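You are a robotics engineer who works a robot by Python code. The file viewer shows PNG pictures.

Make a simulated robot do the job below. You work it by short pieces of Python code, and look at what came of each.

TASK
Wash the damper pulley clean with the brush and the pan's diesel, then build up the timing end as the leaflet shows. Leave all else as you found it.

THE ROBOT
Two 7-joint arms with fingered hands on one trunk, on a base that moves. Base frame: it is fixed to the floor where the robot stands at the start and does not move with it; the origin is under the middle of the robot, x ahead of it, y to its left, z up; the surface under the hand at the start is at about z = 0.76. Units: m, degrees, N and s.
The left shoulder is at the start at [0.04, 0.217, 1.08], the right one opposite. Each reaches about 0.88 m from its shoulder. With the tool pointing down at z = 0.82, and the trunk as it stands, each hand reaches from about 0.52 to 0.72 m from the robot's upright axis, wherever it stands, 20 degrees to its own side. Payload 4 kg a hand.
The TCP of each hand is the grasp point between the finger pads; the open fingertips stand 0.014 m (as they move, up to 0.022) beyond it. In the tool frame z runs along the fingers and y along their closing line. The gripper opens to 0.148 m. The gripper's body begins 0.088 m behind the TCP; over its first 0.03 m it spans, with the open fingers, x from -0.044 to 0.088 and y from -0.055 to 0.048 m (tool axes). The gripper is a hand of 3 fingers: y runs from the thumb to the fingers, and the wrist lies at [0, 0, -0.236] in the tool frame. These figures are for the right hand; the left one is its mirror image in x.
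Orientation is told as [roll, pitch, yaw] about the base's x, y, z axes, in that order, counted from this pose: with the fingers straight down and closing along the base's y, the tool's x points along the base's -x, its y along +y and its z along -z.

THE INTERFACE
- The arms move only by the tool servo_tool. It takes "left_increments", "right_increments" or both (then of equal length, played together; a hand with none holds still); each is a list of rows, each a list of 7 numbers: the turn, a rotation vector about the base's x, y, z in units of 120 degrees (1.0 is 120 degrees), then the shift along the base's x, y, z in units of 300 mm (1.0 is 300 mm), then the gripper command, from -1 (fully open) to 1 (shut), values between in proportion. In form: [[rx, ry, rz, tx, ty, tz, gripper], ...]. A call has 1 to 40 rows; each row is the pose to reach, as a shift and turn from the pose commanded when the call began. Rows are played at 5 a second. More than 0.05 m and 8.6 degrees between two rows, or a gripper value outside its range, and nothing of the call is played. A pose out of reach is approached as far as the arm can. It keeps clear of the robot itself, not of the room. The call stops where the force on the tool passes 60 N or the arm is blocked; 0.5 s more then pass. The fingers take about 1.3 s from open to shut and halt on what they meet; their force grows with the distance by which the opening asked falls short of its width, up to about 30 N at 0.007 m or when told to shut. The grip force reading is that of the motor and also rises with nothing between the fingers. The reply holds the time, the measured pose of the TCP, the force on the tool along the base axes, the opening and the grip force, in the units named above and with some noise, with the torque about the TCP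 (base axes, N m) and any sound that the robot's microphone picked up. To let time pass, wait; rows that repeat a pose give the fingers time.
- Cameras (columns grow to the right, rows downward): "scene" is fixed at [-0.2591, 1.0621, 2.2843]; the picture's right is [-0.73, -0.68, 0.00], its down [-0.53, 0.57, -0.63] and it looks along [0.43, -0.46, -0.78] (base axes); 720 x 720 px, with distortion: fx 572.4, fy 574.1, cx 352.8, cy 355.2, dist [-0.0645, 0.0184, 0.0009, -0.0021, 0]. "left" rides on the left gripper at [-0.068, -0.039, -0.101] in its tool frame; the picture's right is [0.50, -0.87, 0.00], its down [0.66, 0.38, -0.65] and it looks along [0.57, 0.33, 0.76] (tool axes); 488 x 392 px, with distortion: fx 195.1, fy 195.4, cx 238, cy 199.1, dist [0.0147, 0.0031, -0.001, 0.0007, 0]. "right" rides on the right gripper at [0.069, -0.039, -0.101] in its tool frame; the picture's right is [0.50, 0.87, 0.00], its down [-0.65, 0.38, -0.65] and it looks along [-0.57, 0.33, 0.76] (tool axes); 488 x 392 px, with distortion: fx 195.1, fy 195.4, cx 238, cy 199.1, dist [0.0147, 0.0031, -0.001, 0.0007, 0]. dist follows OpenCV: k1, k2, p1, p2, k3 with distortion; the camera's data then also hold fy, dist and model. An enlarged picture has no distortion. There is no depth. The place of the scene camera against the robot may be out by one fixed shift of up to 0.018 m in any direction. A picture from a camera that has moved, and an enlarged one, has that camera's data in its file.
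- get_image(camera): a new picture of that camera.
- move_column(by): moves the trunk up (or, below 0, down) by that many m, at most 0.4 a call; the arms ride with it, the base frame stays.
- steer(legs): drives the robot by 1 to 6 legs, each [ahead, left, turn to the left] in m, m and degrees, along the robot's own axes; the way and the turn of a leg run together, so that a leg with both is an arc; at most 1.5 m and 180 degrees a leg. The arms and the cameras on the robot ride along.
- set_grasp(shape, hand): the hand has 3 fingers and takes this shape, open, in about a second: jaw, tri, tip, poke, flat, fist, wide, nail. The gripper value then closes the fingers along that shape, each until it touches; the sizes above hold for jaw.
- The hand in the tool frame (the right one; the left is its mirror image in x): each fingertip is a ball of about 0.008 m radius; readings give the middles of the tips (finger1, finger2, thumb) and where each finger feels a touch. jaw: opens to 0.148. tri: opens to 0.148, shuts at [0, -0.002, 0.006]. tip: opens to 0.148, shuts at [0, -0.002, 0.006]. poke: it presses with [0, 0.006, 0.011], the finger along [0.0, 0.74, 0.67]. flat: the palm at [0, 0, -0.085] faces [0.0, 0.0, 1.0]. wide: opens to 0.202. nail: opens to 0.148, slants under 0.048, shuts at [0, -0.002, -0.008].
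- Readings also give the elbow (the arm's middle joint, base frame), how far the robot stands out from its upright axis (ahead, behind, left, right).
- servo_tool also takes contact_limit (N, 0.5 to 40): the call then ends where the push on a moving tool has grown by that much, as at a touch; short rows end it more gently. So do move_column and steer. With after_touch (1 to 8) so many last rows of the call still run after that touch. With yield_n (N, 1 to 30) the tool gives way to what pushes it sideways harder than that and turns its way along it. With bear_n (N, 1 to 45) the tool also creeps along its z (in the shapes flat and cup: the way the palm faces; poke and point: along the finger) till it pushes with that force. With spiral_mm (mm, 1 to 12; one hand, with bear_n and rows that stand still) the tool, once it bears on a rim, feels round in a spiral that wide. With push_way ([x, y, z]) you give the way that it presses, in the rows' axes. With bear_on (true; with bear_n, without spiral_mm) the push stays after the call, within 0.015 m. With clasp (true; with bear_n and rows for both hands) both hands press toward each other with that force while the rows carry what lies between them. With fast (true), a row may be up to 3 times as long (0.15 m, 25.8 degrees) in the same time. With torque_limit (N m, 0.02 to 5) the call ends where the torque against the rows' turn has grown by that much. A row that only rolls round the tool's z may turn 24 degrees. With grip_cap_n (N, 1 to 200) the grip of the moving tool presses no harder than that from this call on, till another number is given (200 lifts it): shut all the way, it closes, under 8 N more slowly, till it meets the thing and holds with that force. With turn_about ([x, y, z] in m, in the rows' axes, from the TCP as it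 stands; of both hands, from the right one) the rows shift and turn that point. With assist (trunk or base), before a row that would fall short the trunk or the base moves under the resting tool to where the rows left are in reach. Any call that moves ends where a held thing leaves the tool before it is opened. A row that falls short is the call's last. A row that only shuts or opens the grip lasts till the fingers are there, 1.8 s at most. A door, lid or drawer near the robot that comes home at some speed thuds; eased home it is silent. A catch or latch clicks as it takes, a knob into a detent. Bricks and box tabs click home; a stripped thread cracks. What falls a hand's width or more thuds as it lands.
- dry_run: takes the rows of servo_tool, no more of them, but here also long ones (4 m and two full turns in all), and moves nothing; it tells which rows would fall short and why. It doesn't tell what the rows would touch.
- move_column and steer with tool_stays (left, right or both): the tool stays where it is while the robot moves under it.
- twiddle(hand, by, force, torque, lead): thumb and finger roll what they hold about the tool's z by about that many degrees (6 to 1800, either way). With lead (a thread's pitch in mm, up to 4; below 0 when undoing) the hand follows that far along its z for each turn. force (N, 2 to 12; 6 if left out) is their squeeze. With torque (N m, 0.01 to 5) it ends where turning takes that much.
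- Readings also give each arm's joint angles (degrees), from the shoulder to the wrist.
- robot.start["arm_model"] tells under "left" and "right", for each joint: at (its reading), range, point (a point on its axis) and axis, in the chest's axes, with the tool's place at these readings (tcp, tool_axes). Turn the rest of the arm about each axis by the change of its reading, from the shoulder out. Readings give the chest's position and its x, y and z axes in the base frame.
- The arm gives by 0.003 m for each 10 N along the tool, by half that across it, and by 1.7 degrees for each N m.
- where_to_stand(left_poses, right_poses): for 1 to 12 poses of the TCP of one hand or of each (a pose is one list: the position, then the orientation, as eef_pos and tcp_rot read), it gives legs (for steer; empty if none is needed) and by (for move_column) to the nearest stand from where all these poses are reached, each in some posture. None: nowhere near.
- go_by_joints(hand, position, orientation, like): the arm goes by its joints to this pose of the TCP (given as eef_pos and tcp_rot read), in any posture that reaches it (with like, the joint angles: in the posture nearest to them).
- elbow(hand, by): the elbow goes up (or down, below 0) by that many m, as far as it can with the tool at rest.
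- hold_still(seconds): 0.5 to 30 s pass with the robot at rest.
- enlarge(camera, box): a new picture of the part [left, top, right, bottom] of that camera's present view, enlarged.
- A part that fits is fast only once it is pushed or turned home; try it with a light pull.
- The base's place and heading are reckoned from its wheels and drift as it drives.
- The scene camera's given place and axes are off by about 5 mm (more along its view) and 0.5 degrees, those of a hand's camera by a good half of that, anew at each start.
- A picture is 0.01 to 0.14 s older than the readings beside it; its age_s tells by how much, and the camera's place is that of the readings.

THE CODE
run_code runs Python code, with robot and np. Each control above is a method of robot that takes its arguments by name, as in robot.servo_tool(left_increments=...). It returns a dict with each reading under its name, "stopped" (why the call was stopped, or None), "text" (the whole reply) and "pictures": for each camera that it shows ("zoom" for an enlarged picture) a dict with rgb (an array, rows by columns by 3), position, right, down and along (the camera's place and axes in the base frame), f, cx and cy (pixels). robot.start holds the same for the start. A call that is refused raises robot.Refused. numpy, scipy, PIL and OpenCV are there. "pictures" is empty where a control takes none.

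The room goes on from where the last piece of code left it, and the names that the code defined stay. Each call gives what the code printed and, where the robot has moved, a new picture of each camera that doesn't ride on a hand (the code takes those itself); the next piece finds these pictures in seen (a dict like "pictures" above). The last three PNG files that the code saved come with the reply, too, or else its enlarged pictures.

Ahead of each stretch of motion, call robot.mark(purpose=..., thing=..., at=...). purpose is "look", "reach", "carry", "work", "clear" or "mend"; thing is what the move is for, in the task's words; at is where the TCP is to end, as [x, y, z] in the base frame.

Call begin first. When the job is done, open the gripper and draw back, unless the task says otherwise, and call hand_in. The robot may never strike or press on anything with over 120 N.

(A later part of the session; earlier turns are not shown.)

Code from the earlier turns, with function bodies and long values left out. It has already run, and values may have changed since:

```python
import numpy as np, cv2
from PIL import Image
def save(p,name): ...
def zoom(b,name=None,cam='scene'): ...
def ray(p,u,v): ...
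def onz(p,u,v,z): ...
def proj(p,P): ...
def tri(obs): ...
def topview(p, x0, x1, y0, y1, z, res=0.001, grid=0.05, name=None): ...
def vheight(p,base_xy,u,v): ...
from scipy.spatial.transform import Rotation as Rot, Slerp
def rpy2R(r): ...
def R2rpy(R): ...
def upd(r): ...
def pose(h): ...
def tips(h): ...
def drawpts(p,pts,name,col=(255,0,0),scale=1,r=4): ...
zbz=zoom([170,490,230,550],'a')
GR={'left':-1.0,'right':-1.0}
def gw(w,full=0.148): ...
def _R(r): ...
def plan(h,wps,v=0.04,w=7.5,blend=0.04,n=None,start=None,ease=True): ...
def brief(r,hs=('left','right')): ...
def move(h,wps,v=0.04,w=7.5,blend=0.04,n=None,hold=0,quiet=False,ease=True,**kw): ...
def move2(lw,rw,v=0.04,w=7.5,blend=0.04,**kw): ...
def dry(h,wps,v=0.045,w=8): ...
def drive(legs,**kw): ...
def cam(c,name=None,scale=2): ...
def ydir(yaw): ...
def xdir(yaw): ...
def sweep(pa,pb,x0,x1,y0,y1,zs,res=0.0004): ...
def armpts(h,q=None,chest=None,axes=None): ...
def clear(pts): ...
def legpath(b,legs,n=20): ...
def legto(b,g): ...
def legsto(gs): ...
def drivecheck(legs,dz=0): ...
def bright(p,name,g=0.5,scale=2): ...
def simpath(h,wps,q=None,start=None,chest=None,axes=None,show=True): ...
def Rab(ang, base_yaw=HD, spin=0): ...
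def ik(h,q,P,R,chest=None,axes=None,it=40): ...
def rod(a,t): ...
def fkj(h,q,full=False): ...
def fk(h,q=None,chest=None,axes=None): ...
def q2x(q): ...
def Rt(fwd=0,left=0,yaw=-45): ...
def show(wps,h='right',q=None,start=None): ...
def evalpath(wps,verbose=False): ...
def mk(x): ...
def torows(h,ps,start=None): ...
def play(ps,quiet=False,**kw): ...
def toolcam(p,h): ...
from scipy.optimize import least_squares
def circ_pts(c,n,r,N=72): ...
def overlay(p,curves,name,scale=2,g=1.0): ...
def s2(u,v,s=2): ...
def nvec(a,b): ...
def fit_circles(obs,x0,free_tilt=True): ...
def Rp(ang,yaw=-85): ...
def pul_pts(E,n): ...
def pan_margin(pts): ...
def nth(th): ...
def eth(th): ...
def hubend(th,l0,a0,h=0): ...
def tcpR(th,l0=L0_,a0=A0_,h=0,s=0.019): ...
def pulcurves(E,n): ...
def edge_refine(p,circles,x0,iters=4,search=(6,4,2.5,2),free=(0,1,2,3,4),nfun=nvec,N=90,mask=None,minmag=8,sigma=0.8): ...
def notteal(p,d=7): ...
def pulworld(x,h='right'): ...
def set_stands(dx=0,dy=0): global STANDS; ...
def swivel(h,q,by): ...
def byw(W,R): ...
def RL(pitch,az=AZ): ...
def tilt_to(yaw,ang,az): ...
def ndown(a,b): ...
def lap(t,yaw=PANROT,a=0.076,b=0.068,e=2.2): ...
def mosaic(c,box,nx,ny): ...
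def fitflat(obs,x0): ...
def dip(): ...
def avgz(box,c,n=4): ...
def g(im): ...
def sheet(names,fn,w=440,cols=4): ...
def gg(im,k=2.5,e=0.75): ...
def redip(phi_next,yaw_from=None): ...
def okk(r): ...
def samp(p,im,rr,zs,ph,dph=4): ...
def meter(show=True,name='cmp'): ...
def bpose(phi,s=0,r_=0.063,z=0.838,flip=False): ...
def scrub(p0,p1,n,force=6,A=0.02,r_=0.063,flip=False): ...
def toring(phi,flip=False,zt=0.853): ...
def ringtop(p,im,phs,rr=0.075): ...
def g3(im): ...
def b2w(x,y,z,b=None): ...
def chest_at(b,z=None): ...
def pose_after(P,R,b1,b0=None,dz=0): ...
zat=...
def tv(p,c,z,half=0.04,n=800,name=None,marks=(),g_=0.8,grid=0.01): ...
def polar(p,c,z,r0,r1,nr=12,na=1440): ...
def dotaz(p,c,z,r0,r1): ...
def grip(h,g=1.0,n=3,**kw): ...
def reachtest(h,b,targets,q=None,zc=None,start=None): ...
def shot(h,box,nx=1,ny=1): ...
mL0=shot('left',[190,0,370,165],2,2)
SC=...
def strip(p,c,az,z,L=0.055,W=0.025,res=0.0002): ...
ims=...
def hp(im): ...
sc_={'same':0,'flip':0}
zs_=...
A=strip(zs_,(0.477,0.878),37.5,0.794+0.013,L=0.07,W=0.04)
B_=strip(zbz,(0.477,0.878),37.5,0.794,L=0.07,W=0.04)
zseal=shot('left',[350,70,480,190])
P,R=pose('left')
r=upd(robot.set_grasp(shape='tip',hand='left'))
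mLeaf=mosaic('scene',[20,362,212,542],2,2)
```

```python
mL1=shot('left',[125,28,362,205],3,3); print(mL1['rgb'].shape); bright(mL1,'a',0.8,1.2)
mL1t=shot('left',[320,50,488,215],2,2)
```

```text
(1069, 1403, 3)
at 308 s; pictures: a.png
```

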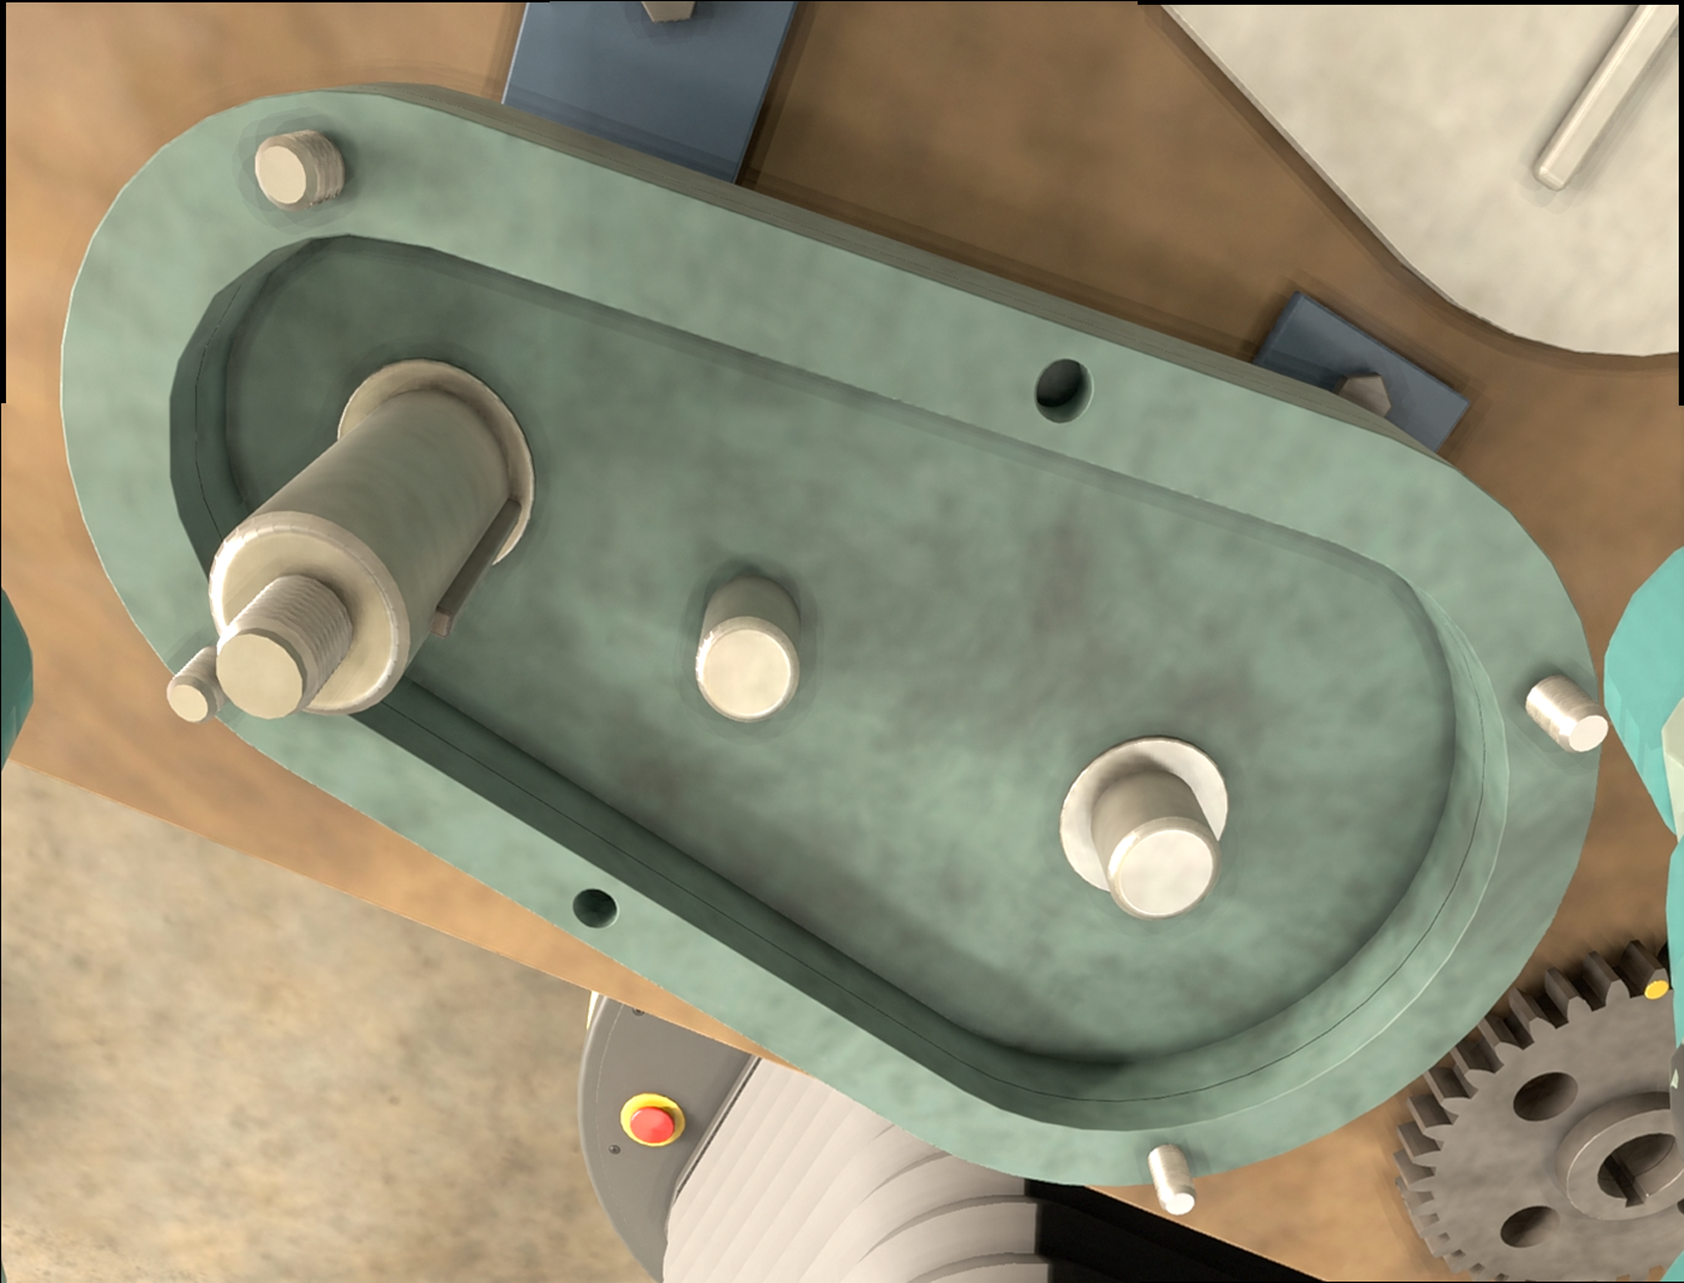

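```python
def circfit(p,c,z,r,search=0.0012,pol=0,arc=None,N=120,show=False,fixr=False,mask=None):
    """fit a circle's rim in the plane z. pol +1: brighter inside, -1: darker inside"""
    im=cv2.GaussianBlur(np.asarray(p['rgb']).astype(np.float32),(0,0),0.6); c=np.array(c[:2],float); an=np.arange(N)*2*np.pi/N
    if arc is not None: an=an[np.abs((np.degrees(an)-arc[0]+180)%360-180)<=arc[1]]
    for it,s in enumerate([search,max(search*0.6,0.0004),max(search*0.35,0.0003)]):
        ds=np.linspace(-s-0.0002,s+0.0002,61); rr=r+ds
        P=np.stack([c[0]+np.outer(np.cos(an),rr),c[1]+np.outer(np.sin(an),rr),np.full((len(an),len(rr)),z)],-1); uv=proj(p,P).astype(np.float32)
        ok=(uv[...,0].min(1)>2)&(uv[...,1].min(1)>2)&(uv[...,0].max(1)<im.shape[1]-3)&(uv[...,1].max(1)<im.shape[0]-3)
        pr=cv2.remap(im,uv[...,0],uv[...,1],cv2.INTER_LINEAR); ok&=pr.sum(2).min(1)>0
        if mask is not None: ok&=cv2.remap(mask.astype(np.uint8),uv[...,0],uv[...,1],cv2.INTER_NEAREST).min(1)>0
        k=max(1,int(round(0.00012/(ds[1]-ds[0])))); d=pr[:,:-2*k]-pr[:,2*k:]
        g_=np.linalg.norm(d,axis=2) if pol==0 else np.clip(pol*d.sum(2),0,None)/1.7
        dd=ds[k:-k]; j=np.argmax(g_*np.exp(-0.5*(dd/(1.3*s))**2),1); mag=g_[np.arange(len(an)),j]; ok&=mag>max(3,0.15*np.median(mag[ok]))
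        E=np.c_[c[0]+(r+dd[j])*np.cos(an),c[1]+(r+dd[j])*np.sin(an)][ok]
        best=None; rng=np.random.default_rng(0)
        for t in range(200):
            a_,b_,c_=E[rng.choice(len(E),3,replace=False)]; M=2*np.array([b_-a_,c_-a_])
            if abs(np.linalg.det(M))<0.5*r*r: continue
            cc=np.linalg.solve(M,[b_@b_-a_@a_,c_@c_-a_@a_]); r2=r if fixr else np.linalg.norm(a_-cc)
            sc=np.exp(-0.5*((np.linalg.norm(E-cc,axis=1)-r2)/0.00012)**2).sum()
            if best is None or sc>best[0]: best=(sc,cc,r2)
        x0=np.r_[best[1],best[2]] if best else np.r_[c,r]
        sol=least_squares(lambda x:np.r_[np.linalg.norm(E-x[:2],axis=1)-x[2],(x[2]-r)*(100 if fixr else 0)],x0,loss='cauchy',f_scale=0.0001,x_scale=1e-3); c=sol.x[:2]; r=sol.x[2] if not fixr else r
    e=np.abs(np.linalg.norm(E-c,axis=1)-r); return np.r_[c,z],r,round(float((e<0.00015).sum()/len(an)),2)
def tile(ims,name,cols=5):
    ims=list(ims)
    while len(ims)%cols: ims.append(ims[0]*0)
    Image.fromarray(np.vstack([np.hstack(ims[i:i+cols]) for i in range(0,len(ims),cols)])).save(name+'.png')
p1=dict(sFS=(281,174),sNS=(190,703),crk=(259,673),crs=(308,611),idl=(747,672),cam=(1162,870),cco=(1143,814),hF=(1063,391),hN=(595,908),sFB=(1588,733),sNB=(1180,1202),cdot=(1657,988))
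p0=dict(cam=(372,371),idl=(401,38),hF=(575,165),sNB=(207,491),sFB=(514,524),cdot=(358,745),cco=(372,361))
for k in p1:
    o=[(mL1,p1[k][0]/1.2,p1[k][1]/1.2)]
    if k in p0: print(k,'L0+L1',*[np.round(v,4) for v in tri(o+[(mL0,p0[k][0]/1.3,p0[k][1]/1.3)])])
    if k in SC: print(k,'   S+L1',*[np.round(v,4) for v in tri(o+[SC[k]])])
```

```text
sFS    S+L1 [0.4976 0.6514 0.8318] [0.0005 0.0005]
sNS    S+L1 [0.4199 0.6572 0.8342] [0.0003 0.0003]
crk    S+L1 [0.4564 0.6323 0.8921] [0.0005 0.0005]
idl L0+L1 [0.4533 0.5696 0.8226] [0.0005 0.0005]
idl    S+L1 [0.4517 0.571  0.817 ] [0.0015 0.0015]
cam L0+L1 [0.4455 0.4842 0.8234] [0.0002 0.0002]
cam    S+L1 [0.4447 0.4849 0.8203] [0.0021 0.0021]
cco L0+L1 [0.4461 0.4844 0.8006] [0.0007 0.0007]
hF L0+L1 [0.5103 0.5393 0.8262] [0.0004 0.0004]
hF    S+L1 [0.5102 0.5398 0.8182] [0.0025 0.0025]
hN    S+L1 [0.3984 0.5844 0.8196] [0.0012 0.0012]
sFB L0+L1 [0.498  0.4399 0.8424] [0.0006 0.0006]
sFB    S+L1 [0.4977 0.4417 0.8411] [0.0027 0.0027]
sNB L0+L1 [0.3865 0.4503 0.8424] [0.0005 0.0005]
sNB    S+L1 [0.385  0.45   0.8395] [0.0017 0.0017]
cdot L0+L1 [0.4416 0.3357 0.7763] [0.0008 0.0008]
at 308 s; pictures: none, as the robot has not moved
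```

```python
FE={'sFS':[0.4995,0.6515,0.840,0.0029],'sNS':[0.4215,0.6575,0.840,0.0029],'crk':[0.4575,0.6325,0.896,0.0049],'idl':[0.4533,0.5696,0.823,0.0068],'cam':[0.4455,0.4842,0.823,0.0098],'cco':[0.446,0.4844,0.800,0.018],'hF':[0.5103,0.5393,0.824,0.0045],'hN':[0.399,0.5845,0.824,0.0045],'sFB':[0.498,0.44,0.840,0.0029],'sNB':[0.3865,0.4503,0.840,0.0029]}
POL={'hF':-1,'hN':-1,'cco':1}
VIEWS={}
def addview(name,p,keys,init=None,scale=1,search=0.0008,show='a',FEd=None):
    FEd=FE if FEd is None else FEd; obs={}; ims=[]
    for k in keys:
        x,y,z_,r_=FEd[k]; c=onz(p,init[k][0]/scale,init[k][1]/scale,z_) if init and k in init else np.array([x,y,z_])
        try: c2,r2,q=circfit(p,c,z_,r_,search,POL.get(k,0))
        except Exception as e: print(k,'fail',e); continue
        obs[k]=(c2,r2,q); im=tv(p,c2,z_,half=max(r_*1.7,0.007),n=300,marks=[(*c2[:2],r2)],grid=None); cv2.putText(im,'%s %.2f'%(k,q),(3,16),0,0.55,(255,255,0),2); ims.append(im)
        print(name,k,c2.round(4),'r %.5f'%r2,q)
    VIEWS[name]=dict(p=p,obs=obs)
    if show and ims: tile(ims,show)
addview('L1',mL1,list(FE),p1,1.2)
addview('L0',mL0,['cam','cco','hF','sNB','sFB'],p0,1.3,show='b')
D1=np.array([0.492,0.14,0.79]); wp=[(D1+[0,0.06,0.10],[0,0,-20],None),(D1+[0,0,0.045],[0,0,-30],gw(0.04))]
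simpath('left',wp+[((0.494,0.095,0.79),None,None)])
```

```text
L1 sFS [0.4986 0.6489 0.84  ] r 0.00319 0.67
L1 sNS [0.4226 0.6556 0.84  ] r 0.00303 0.88
L1 crk [0.4576 0.6309 0.896 ] r 0.00505 0.96
L1 idl [0.4529 0.5701 0.823 ] r 0.00759 0.89
L1 cam [0.4451 0.4831 0.823 ] r 0.00894 0.83
L1 cco [0.4454 0.4832 0.8   ] r 0.01681 0.73
L1 hF [0.5103 0.5385 0.824 ] r 0.00423 1.0
L1 hN [0.4004 0.5835 0.824 ] r 0.00423 1.0
L1 sFB [0.4981 0.4379 0.84  ] r 0.00301 0.97
L1 sNB [0.3847 0.4482 0.84  ] r 0.00302 0.94
L0 cam [0.445  0.4843 0.823 ] r 0.00905 0.89
L0 cco [0.4455 0.4846 0.8   ] r 0.01681 0.97
L0 hF [0.5103 0.5394 0.824 ] r 0.00418 1.0
L0 sNB [0.3856 0.4503 0.84  ] r 0.00298 0.93
L0 sFB [0.4978 0.4397 0.84  ] r 0.00298 0.98
left q [  86.  -14. -113.   47. -102.   85.  -77.] elbow [0.365 0.329 1.107] err 0.0001 clear (0.086, [0.54, 0.02, 0.9], (0.53, -0.15000000000000002))
at 308 s; pictures: a.png, b.png
```

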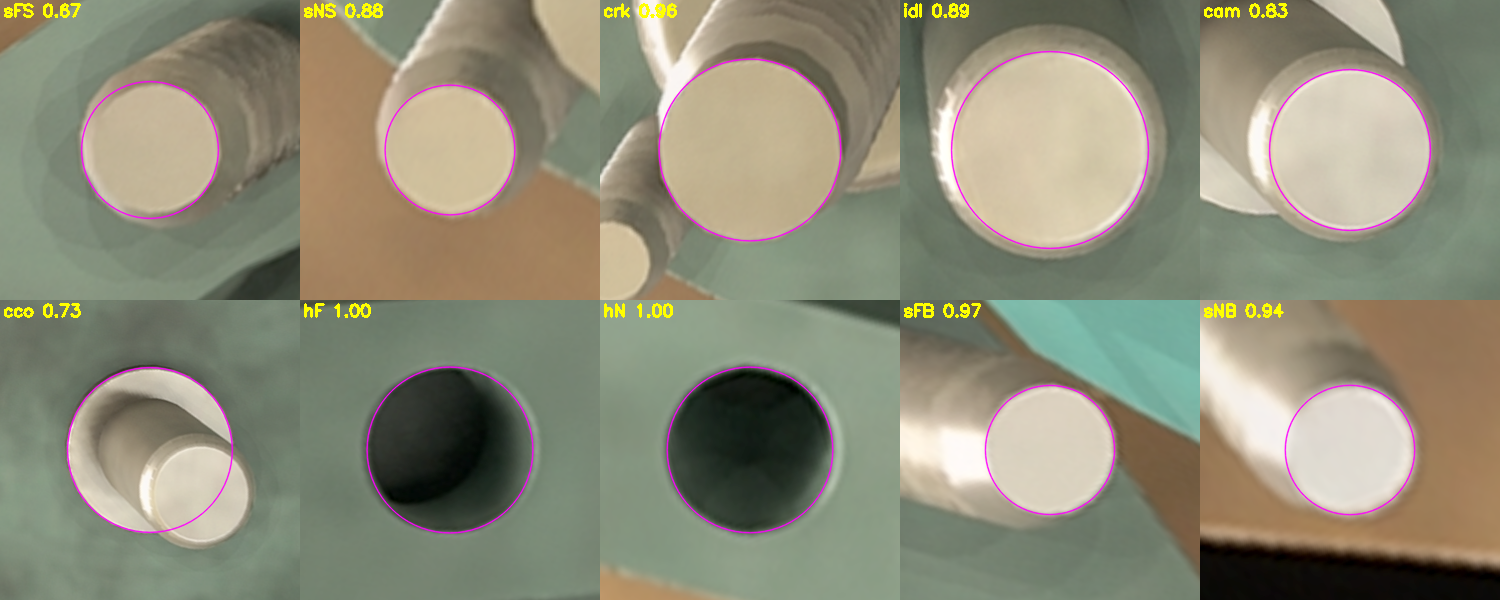

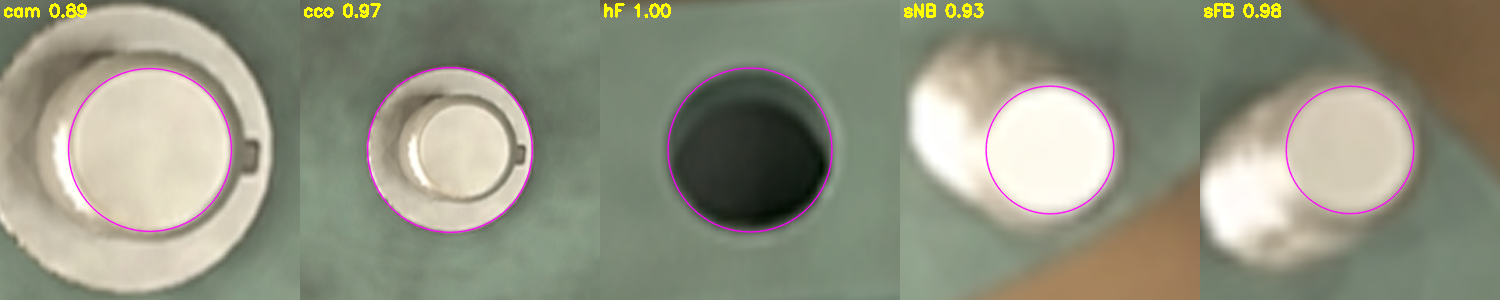

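```python
for k,v in VIEWS['L1']['obs'].items(): FE[k]=[*v[0],v[1]]
FE['sFS'][3]=0.003
robot.mark(purpose="reach",thing="dowel",at=[0.495,0.14,0.788])
r=move('left',wp,blend=0.05)
pl=cam('left','a',2)
zd=zat('left',D1,45); bright(zd,'b',0.8,2)
```

```text
t=310.9 stop=None
 left P=[0.4923, 0.1381, 0.8354] rot=[-0.1, 0.6, -30.3] F=[0.1, -0.2, -0.1] T=[0.02, -0.01, -0.02] w=0.0734 gf=0.2
 | right_touch: [[0.0261, 0.016, 0.0066], [-0.0251, 0.0167, 0.0048], [0.0002, -0.0273, 0.0056]]
 | left joints allow a turn about the tool's z of: [100.0, -250.0]
at 311 s; pictures: scene, a.png, b.png
```

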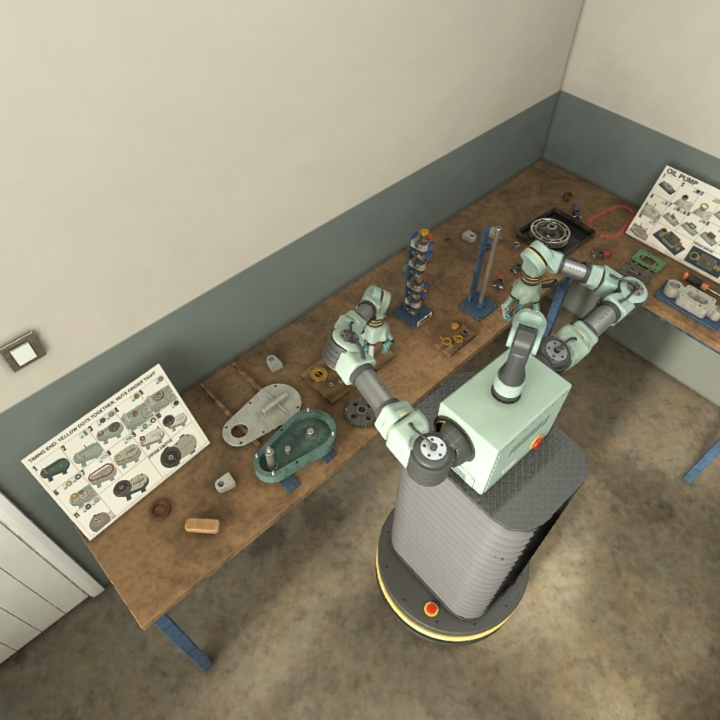

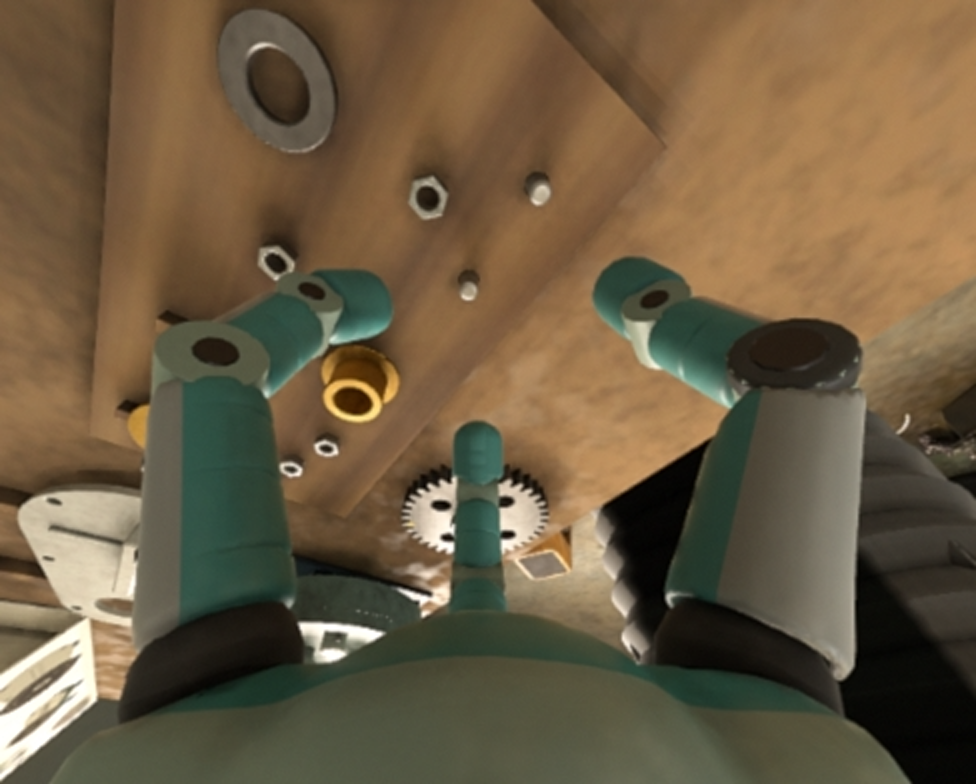

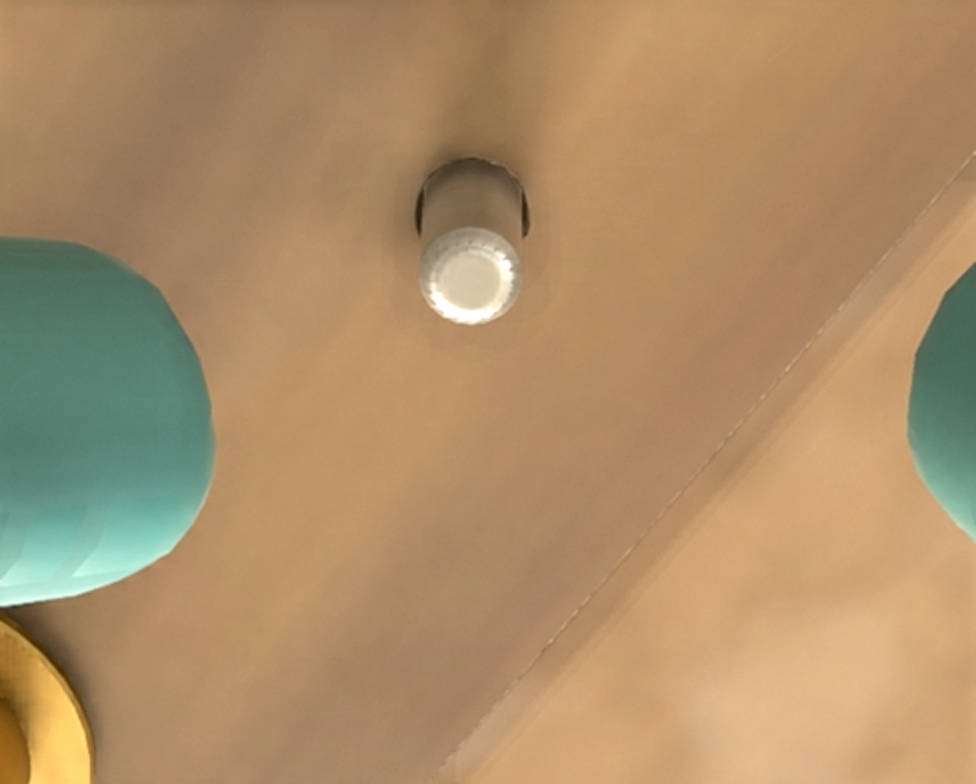

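```python
mL2=shot('left',[95,0,290,245],3,3); print(mL2['rgb'].shape); bright(mL2,'a',0.8,1.0); bright(mL1t,'b',0.8,1.0)
```

```text
(1168, 1142, 3)
at 311 s; pictures: a.png, b.png
```

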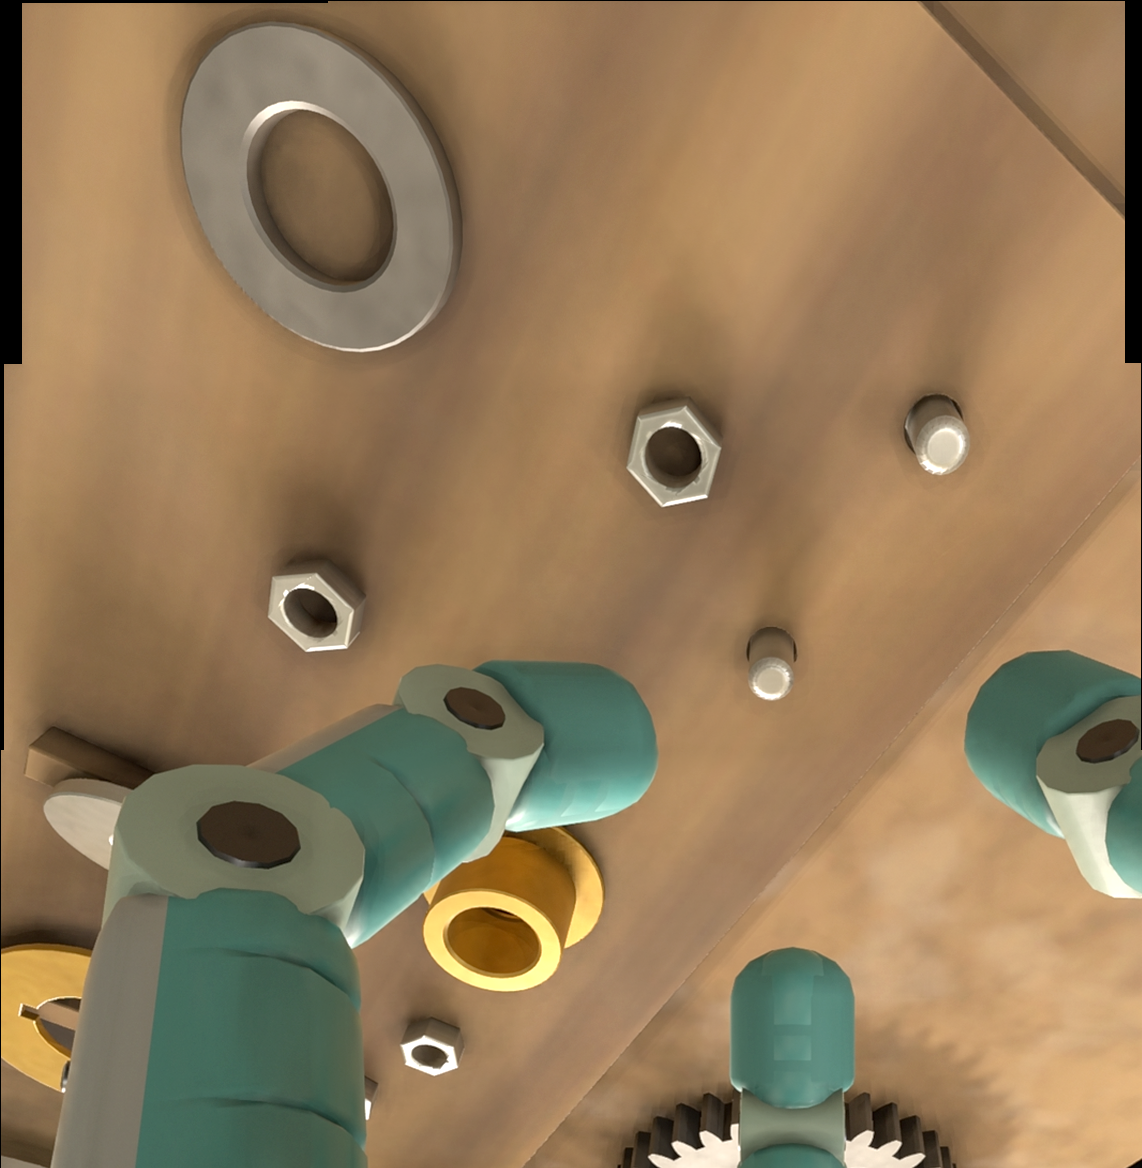

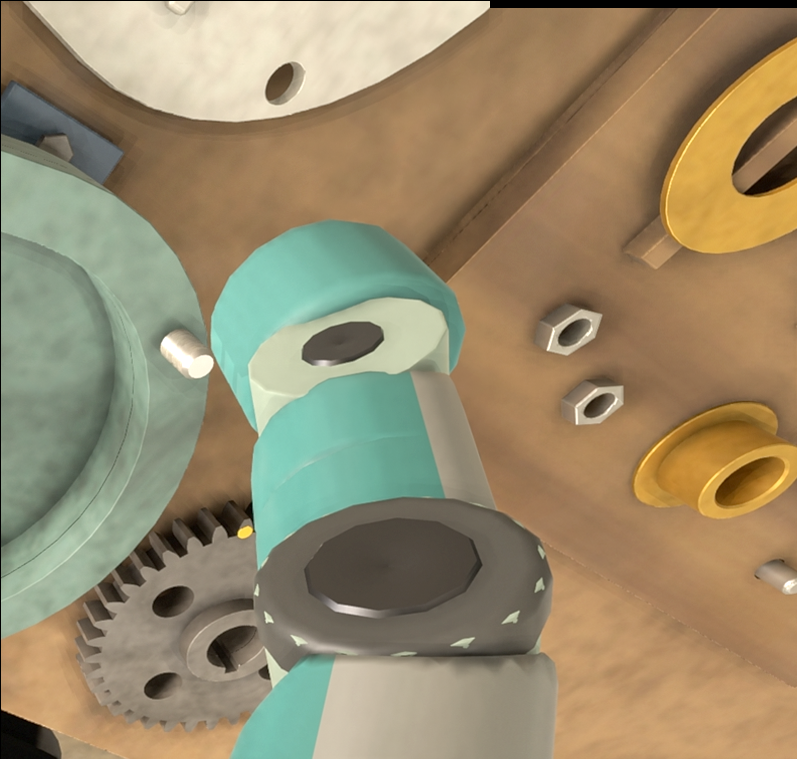

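```python
FE.update(d1=[0.495,0.14,0.79,0.003],d2=[0.495,0.095,0.79,0.003],bush=[0.52,0.22,0.80,0.0125],n3=[0.52,0.28,0.783,0.0042],n4=[0.53,0.31,0.783,0.0042],n1=[0.53,0.105,0.783,0.0042],n2=[0.57,0.17,0.783,0.0042],thr=[0.58,0.115,0.782,0.015],cdot=[0.44,0.336,0.776,0.0022])
def addpts(name,p,pts,scale=1):
    V=VIEWS.setdefault(name,dict(p=p,obs={}))
    for k,(u,v) in pts.items(): V['obs'][k]=(onz(p,u/scale,v/scale,FE[k][2]),None,0.4)
addview('L2',mL2,['bush','thr'],dict(bush=(492,940),thr=(318,190)),1,search=0.0015,show='a')
addpts('L2',mL2,dict(d1=(771,680),d2=(943,447),n3=(431,1055),n1=(674,455),n2=(310,612)))
addpts('L1t',mL1t,dict(d1=(791,584),bush=(750,483),n3=(599,405),n4=(574,331),cdot=(245,532),sFB=(202,366)))
addpts('L0',mL0,dict(n3=(521,886),n4=(557,827),cdot=(358,745)),1.3)
addpts('L1',mL1,dict(cdot=(1657,988)),1.2)
CAMD={'left':np.zeros(6),'right':np.zeros(6)}
ZG={'hF':'fl','hN':'fl','sFS':'st','sNS':'st','sFB':'st','sNB':'st','n1':'nu','n2':'nu','n3':'nu','n4':'nu','d1':'dw','d2':'dw'}
def corr(p,d=None,pd=None):
    """picture with its camera corrected by the mount error"""
    d=CAMD[p['hand']] if d is None else d; P,R=p['tcp']; q=dict(p)
    dR=R@Rot.from_rotvec(d[3:]).as_matrix()@R.T; pos=np.array(p['position'])+R@d[:3]
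    if pd is not None:
        Q=Rot.from_rotvec(pd[3:]).as_matrix(); pos=P+Q@(pos-P)+pd[:3]; dR=Q@dR
    q['position']=pos
    for k in('right','down','along'): q[k]=dR@np.array(p[k])
    return q
EXTRA=[]
def BA(names=None,verbose=True,pn=(0.0003,0.0015),apply=True):
    names=list(VIEWS) if names is None else names
    feats=sorted({k for n in names for k in VIEWS[n]['obs']}); zg=sorted({ZG.get(k,k) for k in feats}); poses=sorted({tuple(np.round(VIEWS[n]['p']['tcp'][0],4)) for n in names})
    ob=[]
    for n in names:
        p=VIEWS[n]['p']
        for k,(c,r_,q) in VIEWS[n]['obs'].items():
            u=np.ravel(proj(p,c)); ob.append((n,k,u,r_,q,poses.index(tuple(np.round(p['tcp'][0],4))),(c-p['position'])@np.array(p['along'])))
    nf,nz=len(feats),len(zg)
    x0=np.r_[CAMD['left'],CAMD['right'],np.ravel([FE[k][:2] for k in feats]),[np.mean([FE[k][2] for k in feats if ZG.get(k,k)==g_]) for g_ in zg],np.zeros(6*len(poses))]
    def unpack(x):
        F={k:np.r_[x[12+2*i:14+2*i],x[12+2*nf+zg.index(ZG.get(k,k))]] for i,k in enumerate(feats)}; return {'left':x[:6],'right':x[6:12]},F,x[12+2*nf+nz:].reshape(-1,6)
    def res(x,parts=False):
        D,F,PD=unpack(x); out=[]; cache={}
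        for n,k,u,r_,q,ip,dep in ob:
            if n not in cache: cache[n]=corr(VIEWS[n]['p'],D[VIEWS[n]['p']['hand']],PD[ip])
            c=cache[n]; d=F[k]-c['position']; e=(np.array([d@c['right'],d@c['down']])/(d@c['along'])*c['f']+[c['cx'],c['cy']]-u)
            out+=list(e/(0.6 if r_ is not None else 1.5))
        if parts: return np.array(out)
        for f in EXTRA: out+=list(f(D,F))
        pr=np.r_[D['left'][:3]/0.002,D['left'][3:]/0.004,D['right'][:3]/0.002,D['right'][3:]/0.004,np.ravel(PD[:,:3])/pn[0],np.ravel(PD[:,3:])/pn[1],(x[12+2*nf:12+2*nf+nz]-x0[12+2*nf:12+2*nf+nz])/0.02]
        return np.r_[out,pr]
    s=least_squares(res,x0,loss='soft_l1',f_scale=2,x_scale=1e-3); D,F,PD=unpack(s.x); cov=np.sqrt(np.diag(np.linalg.inv(s.jac.T@s.jac)))
    if verbose:
        for h,i in(('left',0),('right',6)): print(h,'mm',(D[h][:3]*1e3).round(1),'+-',(cov[i:i+3]*1e3).round(1),'deg',np.degrees(D[h][3:]).round(2))
        print('rms',np.sqrt(np.mean(res(s.x,True)**2)).round(2),'pose mm',np.abs(PD[:,:3]).max().round(4),'deg',np.degrees(np.abs(PD[:,3:]).max()).round(2))
        print({k:F[k].round(4).tolist() for k in feats})
    if apply:
        for h in D: CAMD[h]=D[h].copy()
        for k in feats: FE[k][:3]=F[k]
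    return D,F
_=BA()
```

```text
L2 bush [0.5206 0.2031 0.8   ] r 0.01300 0.98
L2 thr [0.5788 0.1066 0.782 ] r 0.01656 0.88
left mm [ 1.6 -0.3 -0.1] +- [1.2 1.2 1.9] deg [-0.18 -0.12  0.2 ]
right mm [-0. -0. -0.] +- [2. 2. 2.] deg [0. 0. 0.]
rms 0.28 pose mm 0.0001 deg 0.07
{'bush': [0.5196, 0.2091, 0.795], 'cam': [0.444, 0.4834, 0.8239], 'cco': [0.4444, 0.4837, 0.8013], 'cdot': [0.4395, 0.3344, 0.7747], 'crk': [0.4566, 0.6303, 0.896], 'd1': [0.4957, 0.1356, 0.7853], 'd2': [0.4914, 0.0908, 0.7853], 'hF': [0.5092, 0.5383, 0.8256], 'hN': [0.4001, 0.5835, 0.8256], 'idl': [0.4517, 0.5698, 0.823], 'n1': [0.5254, 0.1124, 0.7812], 'n2': [0.5687, 0.1648, 0.7812], 'n3': [0.5205, 0.2663, 0.7812], 'n4': [0.5353, 0.2971, 0.7812], 'sFB': [0.4968, 0.4389, 0.8419], 'sFS': [0.4981, 0.6479, 0.8419], 'sNB': [0.3846, 0.4496, 0.8419], 'sNS': [0.4226, 0.655, 0.8419], 'thr': [0.5781, 0.1073, 0.782]}
at 311 s; pictures: a.png
```

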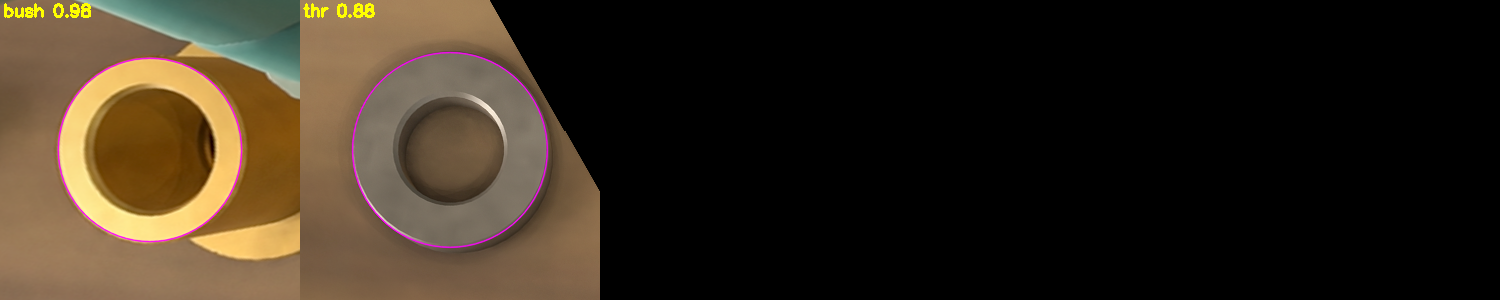

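```python
D=np.array(FE['d1'][:3])
robot.mark(purpose="reach",thing="dowel",at=[0.496,0.136,0.787])
r=move('left',[(np.r_[D[:2],0.812],[0,0,-30],gw(0.022)),(np.r_[D[:2],0.795],None,None)],v=0.012,quiet=True)
r=move('left',[(np.r_[D[:2],0.780],None,None)],v=0.003,contact_limit=2)
print(r['left_fingertips'])
mL3=shot('left',[190,115,290,195]); bright(mL3,'a',0.8,2)
```

```text
t=314.2 stop=stopped in row 3 (left hand): the force on the tool changed by as much as was asked; the commanded pose now lies on the row's line, as far along as the tool got
 left P=[0.4948, 0.134, 0.7906] rot=[0.1, -0.2, -29.9] F=[0.9, -0.2, -0.2] T=[-0.04, -0.01, 0.0] w=0.0222 gf=0.1
 | right_touch: [[0.0263, 0.0161, 0.0057], [-0.0245, 0.0169, 0.0046], [-0.0003, -0.0286, 0.0052]]
 | left joints allow a turn about the tool's z of: [100.0, -250.0]
 | stopped in row 3 (left hand): the force on the tool changed by as much as was asked; the commanded pose now lies on the row's line, as far along as the tool got
[[-0.0164, 0.0085, 0.0063], [0.016, 0.0088, 0.0049], [-0.0001, -0.0184, 0.0063]]
at 314 s; pictures: scene, a.png
```

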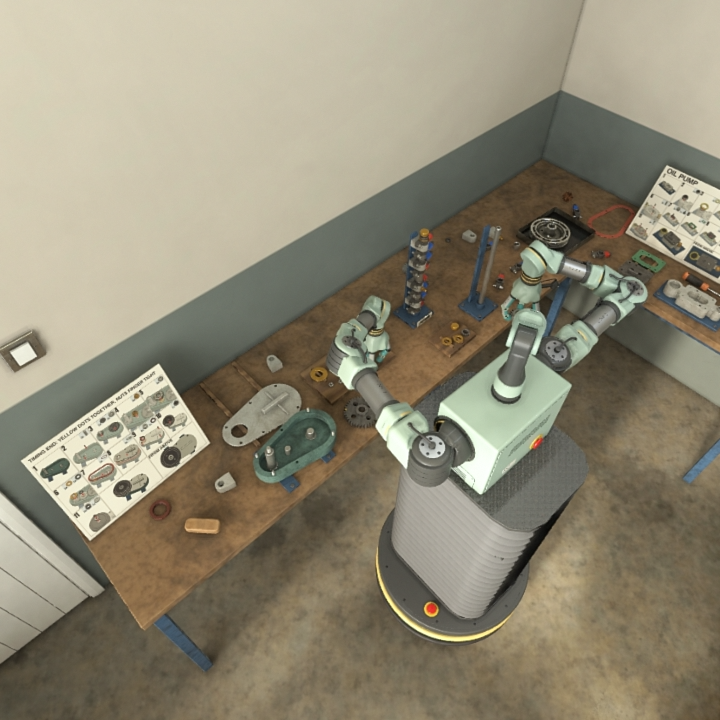

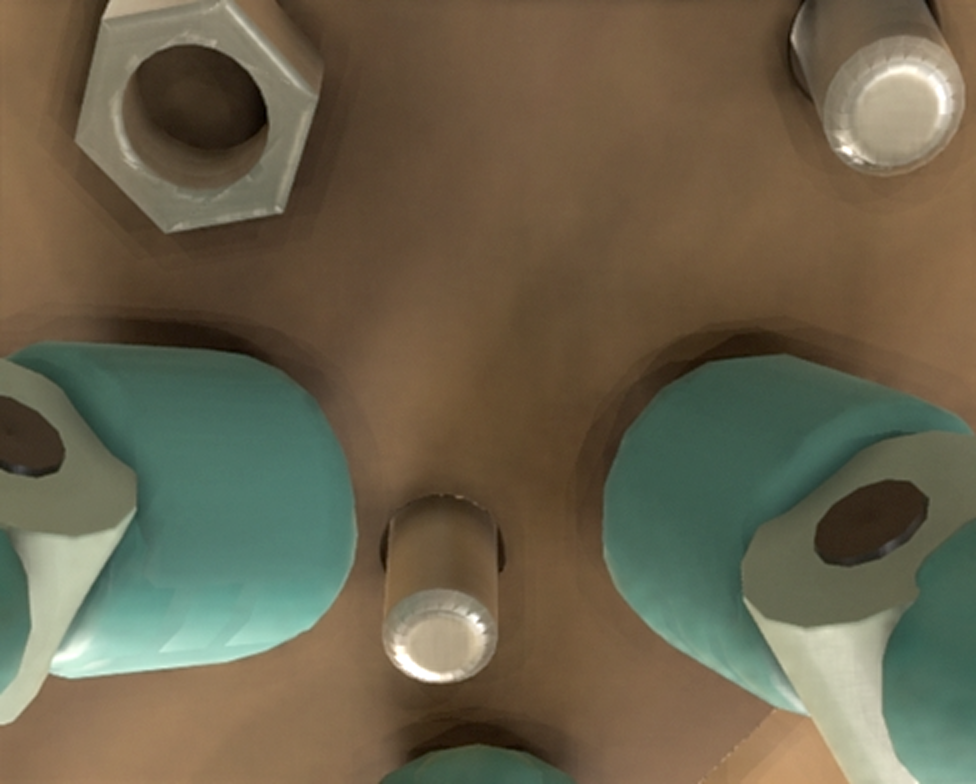

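```python
addpts('L3',mL3,dict(d1=(441,645),d2=(897,110),n1=(193,122)),2)
_=BA()
c3=corr(mL3); print('hole centre at z:',[ (z_,onz(c3,443/2,551/2,z_).round(4)[:2]) for z_ in (0.773,0.775,0.777)])
print(pose('left')[0], robot.hold_still.__doc__ if hasattr(robot.hold_still,'__doc__') else '')
t_=toolcam('left',c3) if True else None
for nm,(u,v) in dict(f1nose=(356,520),thnose=(603,510),f2nose=(478,745),axis=(478,600)).items(): print(nm,onz(t_,u/2,v/2,0.0045).round(4))
```

```text
left mm [ 1.8 -0.2 -0.1] +- [1.2 1.1 1.9] deg [-0.18 -0.15  0.19]
right mm [-0. -0. -0.] +- [2. 2. 2.] deg [ 0. -0.  0.]
rms 0.39 pose mm 0.0002 deg 0.07
{'bush': [0.5196, 0.2092, 0.7951], 'cam': [0.444, 0.4834, 0.824], 'cco': [0.4443, 0.4837, 0.8014], 'cdot': [0.4395, 0.3344, 0.7747], 'crk': [0.4565, 0.6302, 0.896], 'd1': [0.4957, 0.1358, 0.7854], 'd2': [0.4914, 0.0906, 0.7854], 'hF': [0.5091, 0.5383, 0.8258], 'hN': [0.4001, 0.5834, 0.8258], 'idl': [0.4516, 0.5697, 0.823], 'n1': [0.5255, 0.1127, 0.7813], 'n2': [0.5687, 0.1649, 0.7813], 'n3': [0.5204, 0.2664, 0.7813], 'n4': [0.5352, 0.2973, 0.7813], 'sFB': [0.4967, 0.4389, 0.8419], 'sFS': [0.498, 0.6478, 0.8419], 'sNB': [0.3846, 0.4496, 0.8419], 'sNS': [0.4225, 0.6548, 0.8419], 'thr': [0.5782, 0.1075, 0.782]}
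hole centre at z: [(0.773, array([0.4956, 0.1361])), (0.775, array([0.4962, 0.135 ])), (0.777, array([0.4968, 0.1338]))]
[0.4948 0.134  0.7906] None
Traceback (most recent call last):
  File "code132", line 5, in <module>
    t_=toolcam('left',c3) if True else None
       ~~~~~~~^^^^^^^^^^^
  File "code47", line 4, in toolcam
    P,R=pose(h); q=dict(p)
        ~~~~^^^
  File "code10", line 11, in pose
    def pose(h): return np.array(ST[h+'_eef_pos'],float),rpy2R(ST[h+'_tcp_rot'])
                                    ~^~~~~~~~~~~
TypeError: unsupported operand type(s) for +: 'dict' and 'str'
at 314 s; pictures: none, as the robot has not moved
```

```python
def totool(p,d=None):
    q=corr(p,d); P,R=p['tcp']; q['position']=R.T@(q['position']-P)
    for k in('right','down','along'): q[k]=R.T@q[k]
    return q
def ex_lat(D,F,p=mL3):
    X=onz(totool(p,D['left']),479/2,600/2,0.0045); return [(X[0]*0.5-X[1]*0.866-0.0002)/0.0003]
EXTRA.append(ex_lat); _=BA()
t_=totool(mL3)
for nm,(u,v) in dict(f1nose=(356,520),thnose=(603,510),f2nose=(478,745)).items(): print(nm,onz(t_,u/2,v/2,0.0045).round(4))
def nudge(h,P,R=None,n=2,**kw):
    P0,R0_=pose(h); R=R0_ if R is None else (R if np.shape(R)==(3,3) else rpy2R(R)); return play({h:[(np.array(P,float),R,GR[h])]*n},**kw)
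r=nudge('left',np.r_[FE['d1'][:2],0.7905],[0,0,-30])
```

```text
left mm [ 1.4  0.6 -0.1] +- [1.1 0.6 1.9] deg [-0.11 -0.15  0.1 ]
right mm [ 0. -0. -0.] +- [2. 2. 2.] deg [ 0. -0. -0.]
rms 0.41 pose mm 0.0002 deg 0.06
{'bush': [0.5201, 0.2095, 0.795], 'cam': [0.4438, 0.4837, 0.8235], 'cco': [0.4442, 0.484, 0.8009], 'cdot': [0.4397, 0.3347, 0.7745], 'crk': [0.4562, 0.6308, 0.896], 'd1': [0.4963, 0.1361, 0.7854], 'd2': [0.4921, 0.0909, 0.7854], 'hF': [0.5089, 0.5387, 0.8249], 'hN': [0.3995, 0.5838, 0.8249], 'idl': [0.4515, 0.5703, 0.823], 'n1': [0.5262, 0.1131, 0.7812], 'n2': [0.5692, 0.1653, 0.7812], 'n3': [0.5208, 0.2667, 0.7812], 'n4': [0.5355, 0.2976, 0.7812], 'sFB': [0.4966, 0.4392, 0.8415], 'sFS': [0.4977, 0.6486, 0.8415], 'sNB': [0.3844, 0.4498, 0.8415], 'sNS': [0.4221, 0.6555, 0.8415], 'thr': [0.5788, 0.1079, 0.782]}
f1nose [-0.0121  0.0021  0.0045]
thnose [-0.0047 -0.0124  0.0045]
f2nose [0.0083 0.0045 0.0045]
t=314.8 stop=None
 left P=[0.4946, 0.1363, 0.7922] rot=[0.1, -0.2, -29.9] F=[1.2, -0.4, 0.1] T=[0.01, -0.01, -0.01] w=0.0222 gf=0.1
 | right_touch: [[0.0259, 0.016, 0.0062], [-0.0248, 0.0171, 0.0044], [0.0002, -0.0286, 0.0046]]
 | left joints allow a turn about the tool's z of: [100.0, -250.0]
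at 315 s; pictures: scene
```

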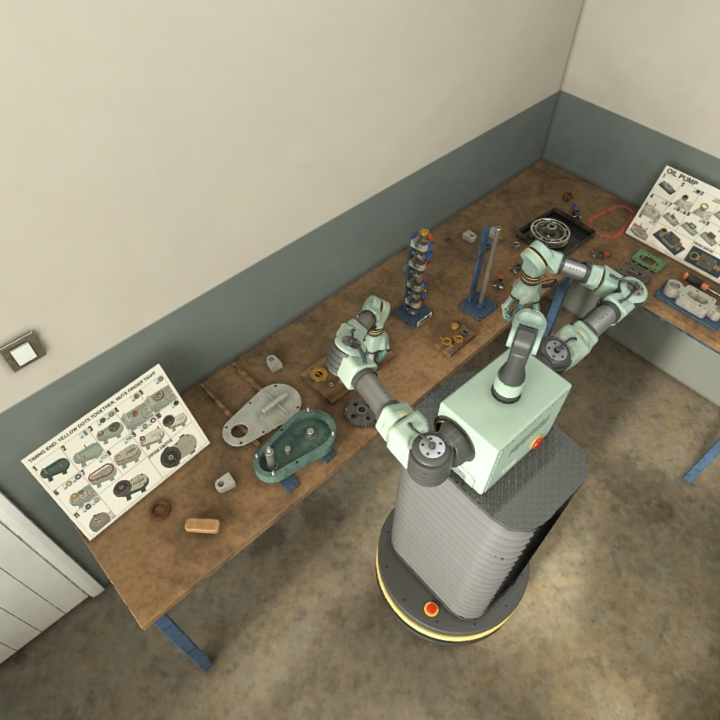

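```python
r=nudge('left',np.r_[FE['d1'][:2],0.7905],[0,0,-30],n=5,bear_n=3)
print(r['left_fingertips'])
mL4=shot('left',[190,115,290,195]); bright(mL4,'a',0.8,2)
```

```text
t=316.1 stop=None
 left P=[0.4978, 0.1355, 0.791] rot=[-0.4, 0.1, -29.8] F=[-1.8, -0.9, 3.1] T=[0.02, 0.0, -0.02] w=0.0229 gf=0.1
 | left_mean force: [-0.84, 0.21, 3.59]
 | left_touch: [[-0.0122, 0.0113, 0.0141], [0.014, 0.0103, 0.0153], [-0.0004, -0.0206, 0.0152]]
 | right_mean force: [0.14, 0.17, -2.16]
 | right_touch: [[0.0256, 0.016, 0.0065], [-0.0256, 0.0175, 0.0054], [0.0007, -0.0288, 0.0052]]
 | left joints allow a turn about the tool's z of: [100.0, -250.0]
[[-0.0159, 0.0096, 0.0051], [0.016, 0.0088, 0.0049], [-0.0001, -0.0184, 0.0063]]
at 316 s; pictures: scene, a.png
```

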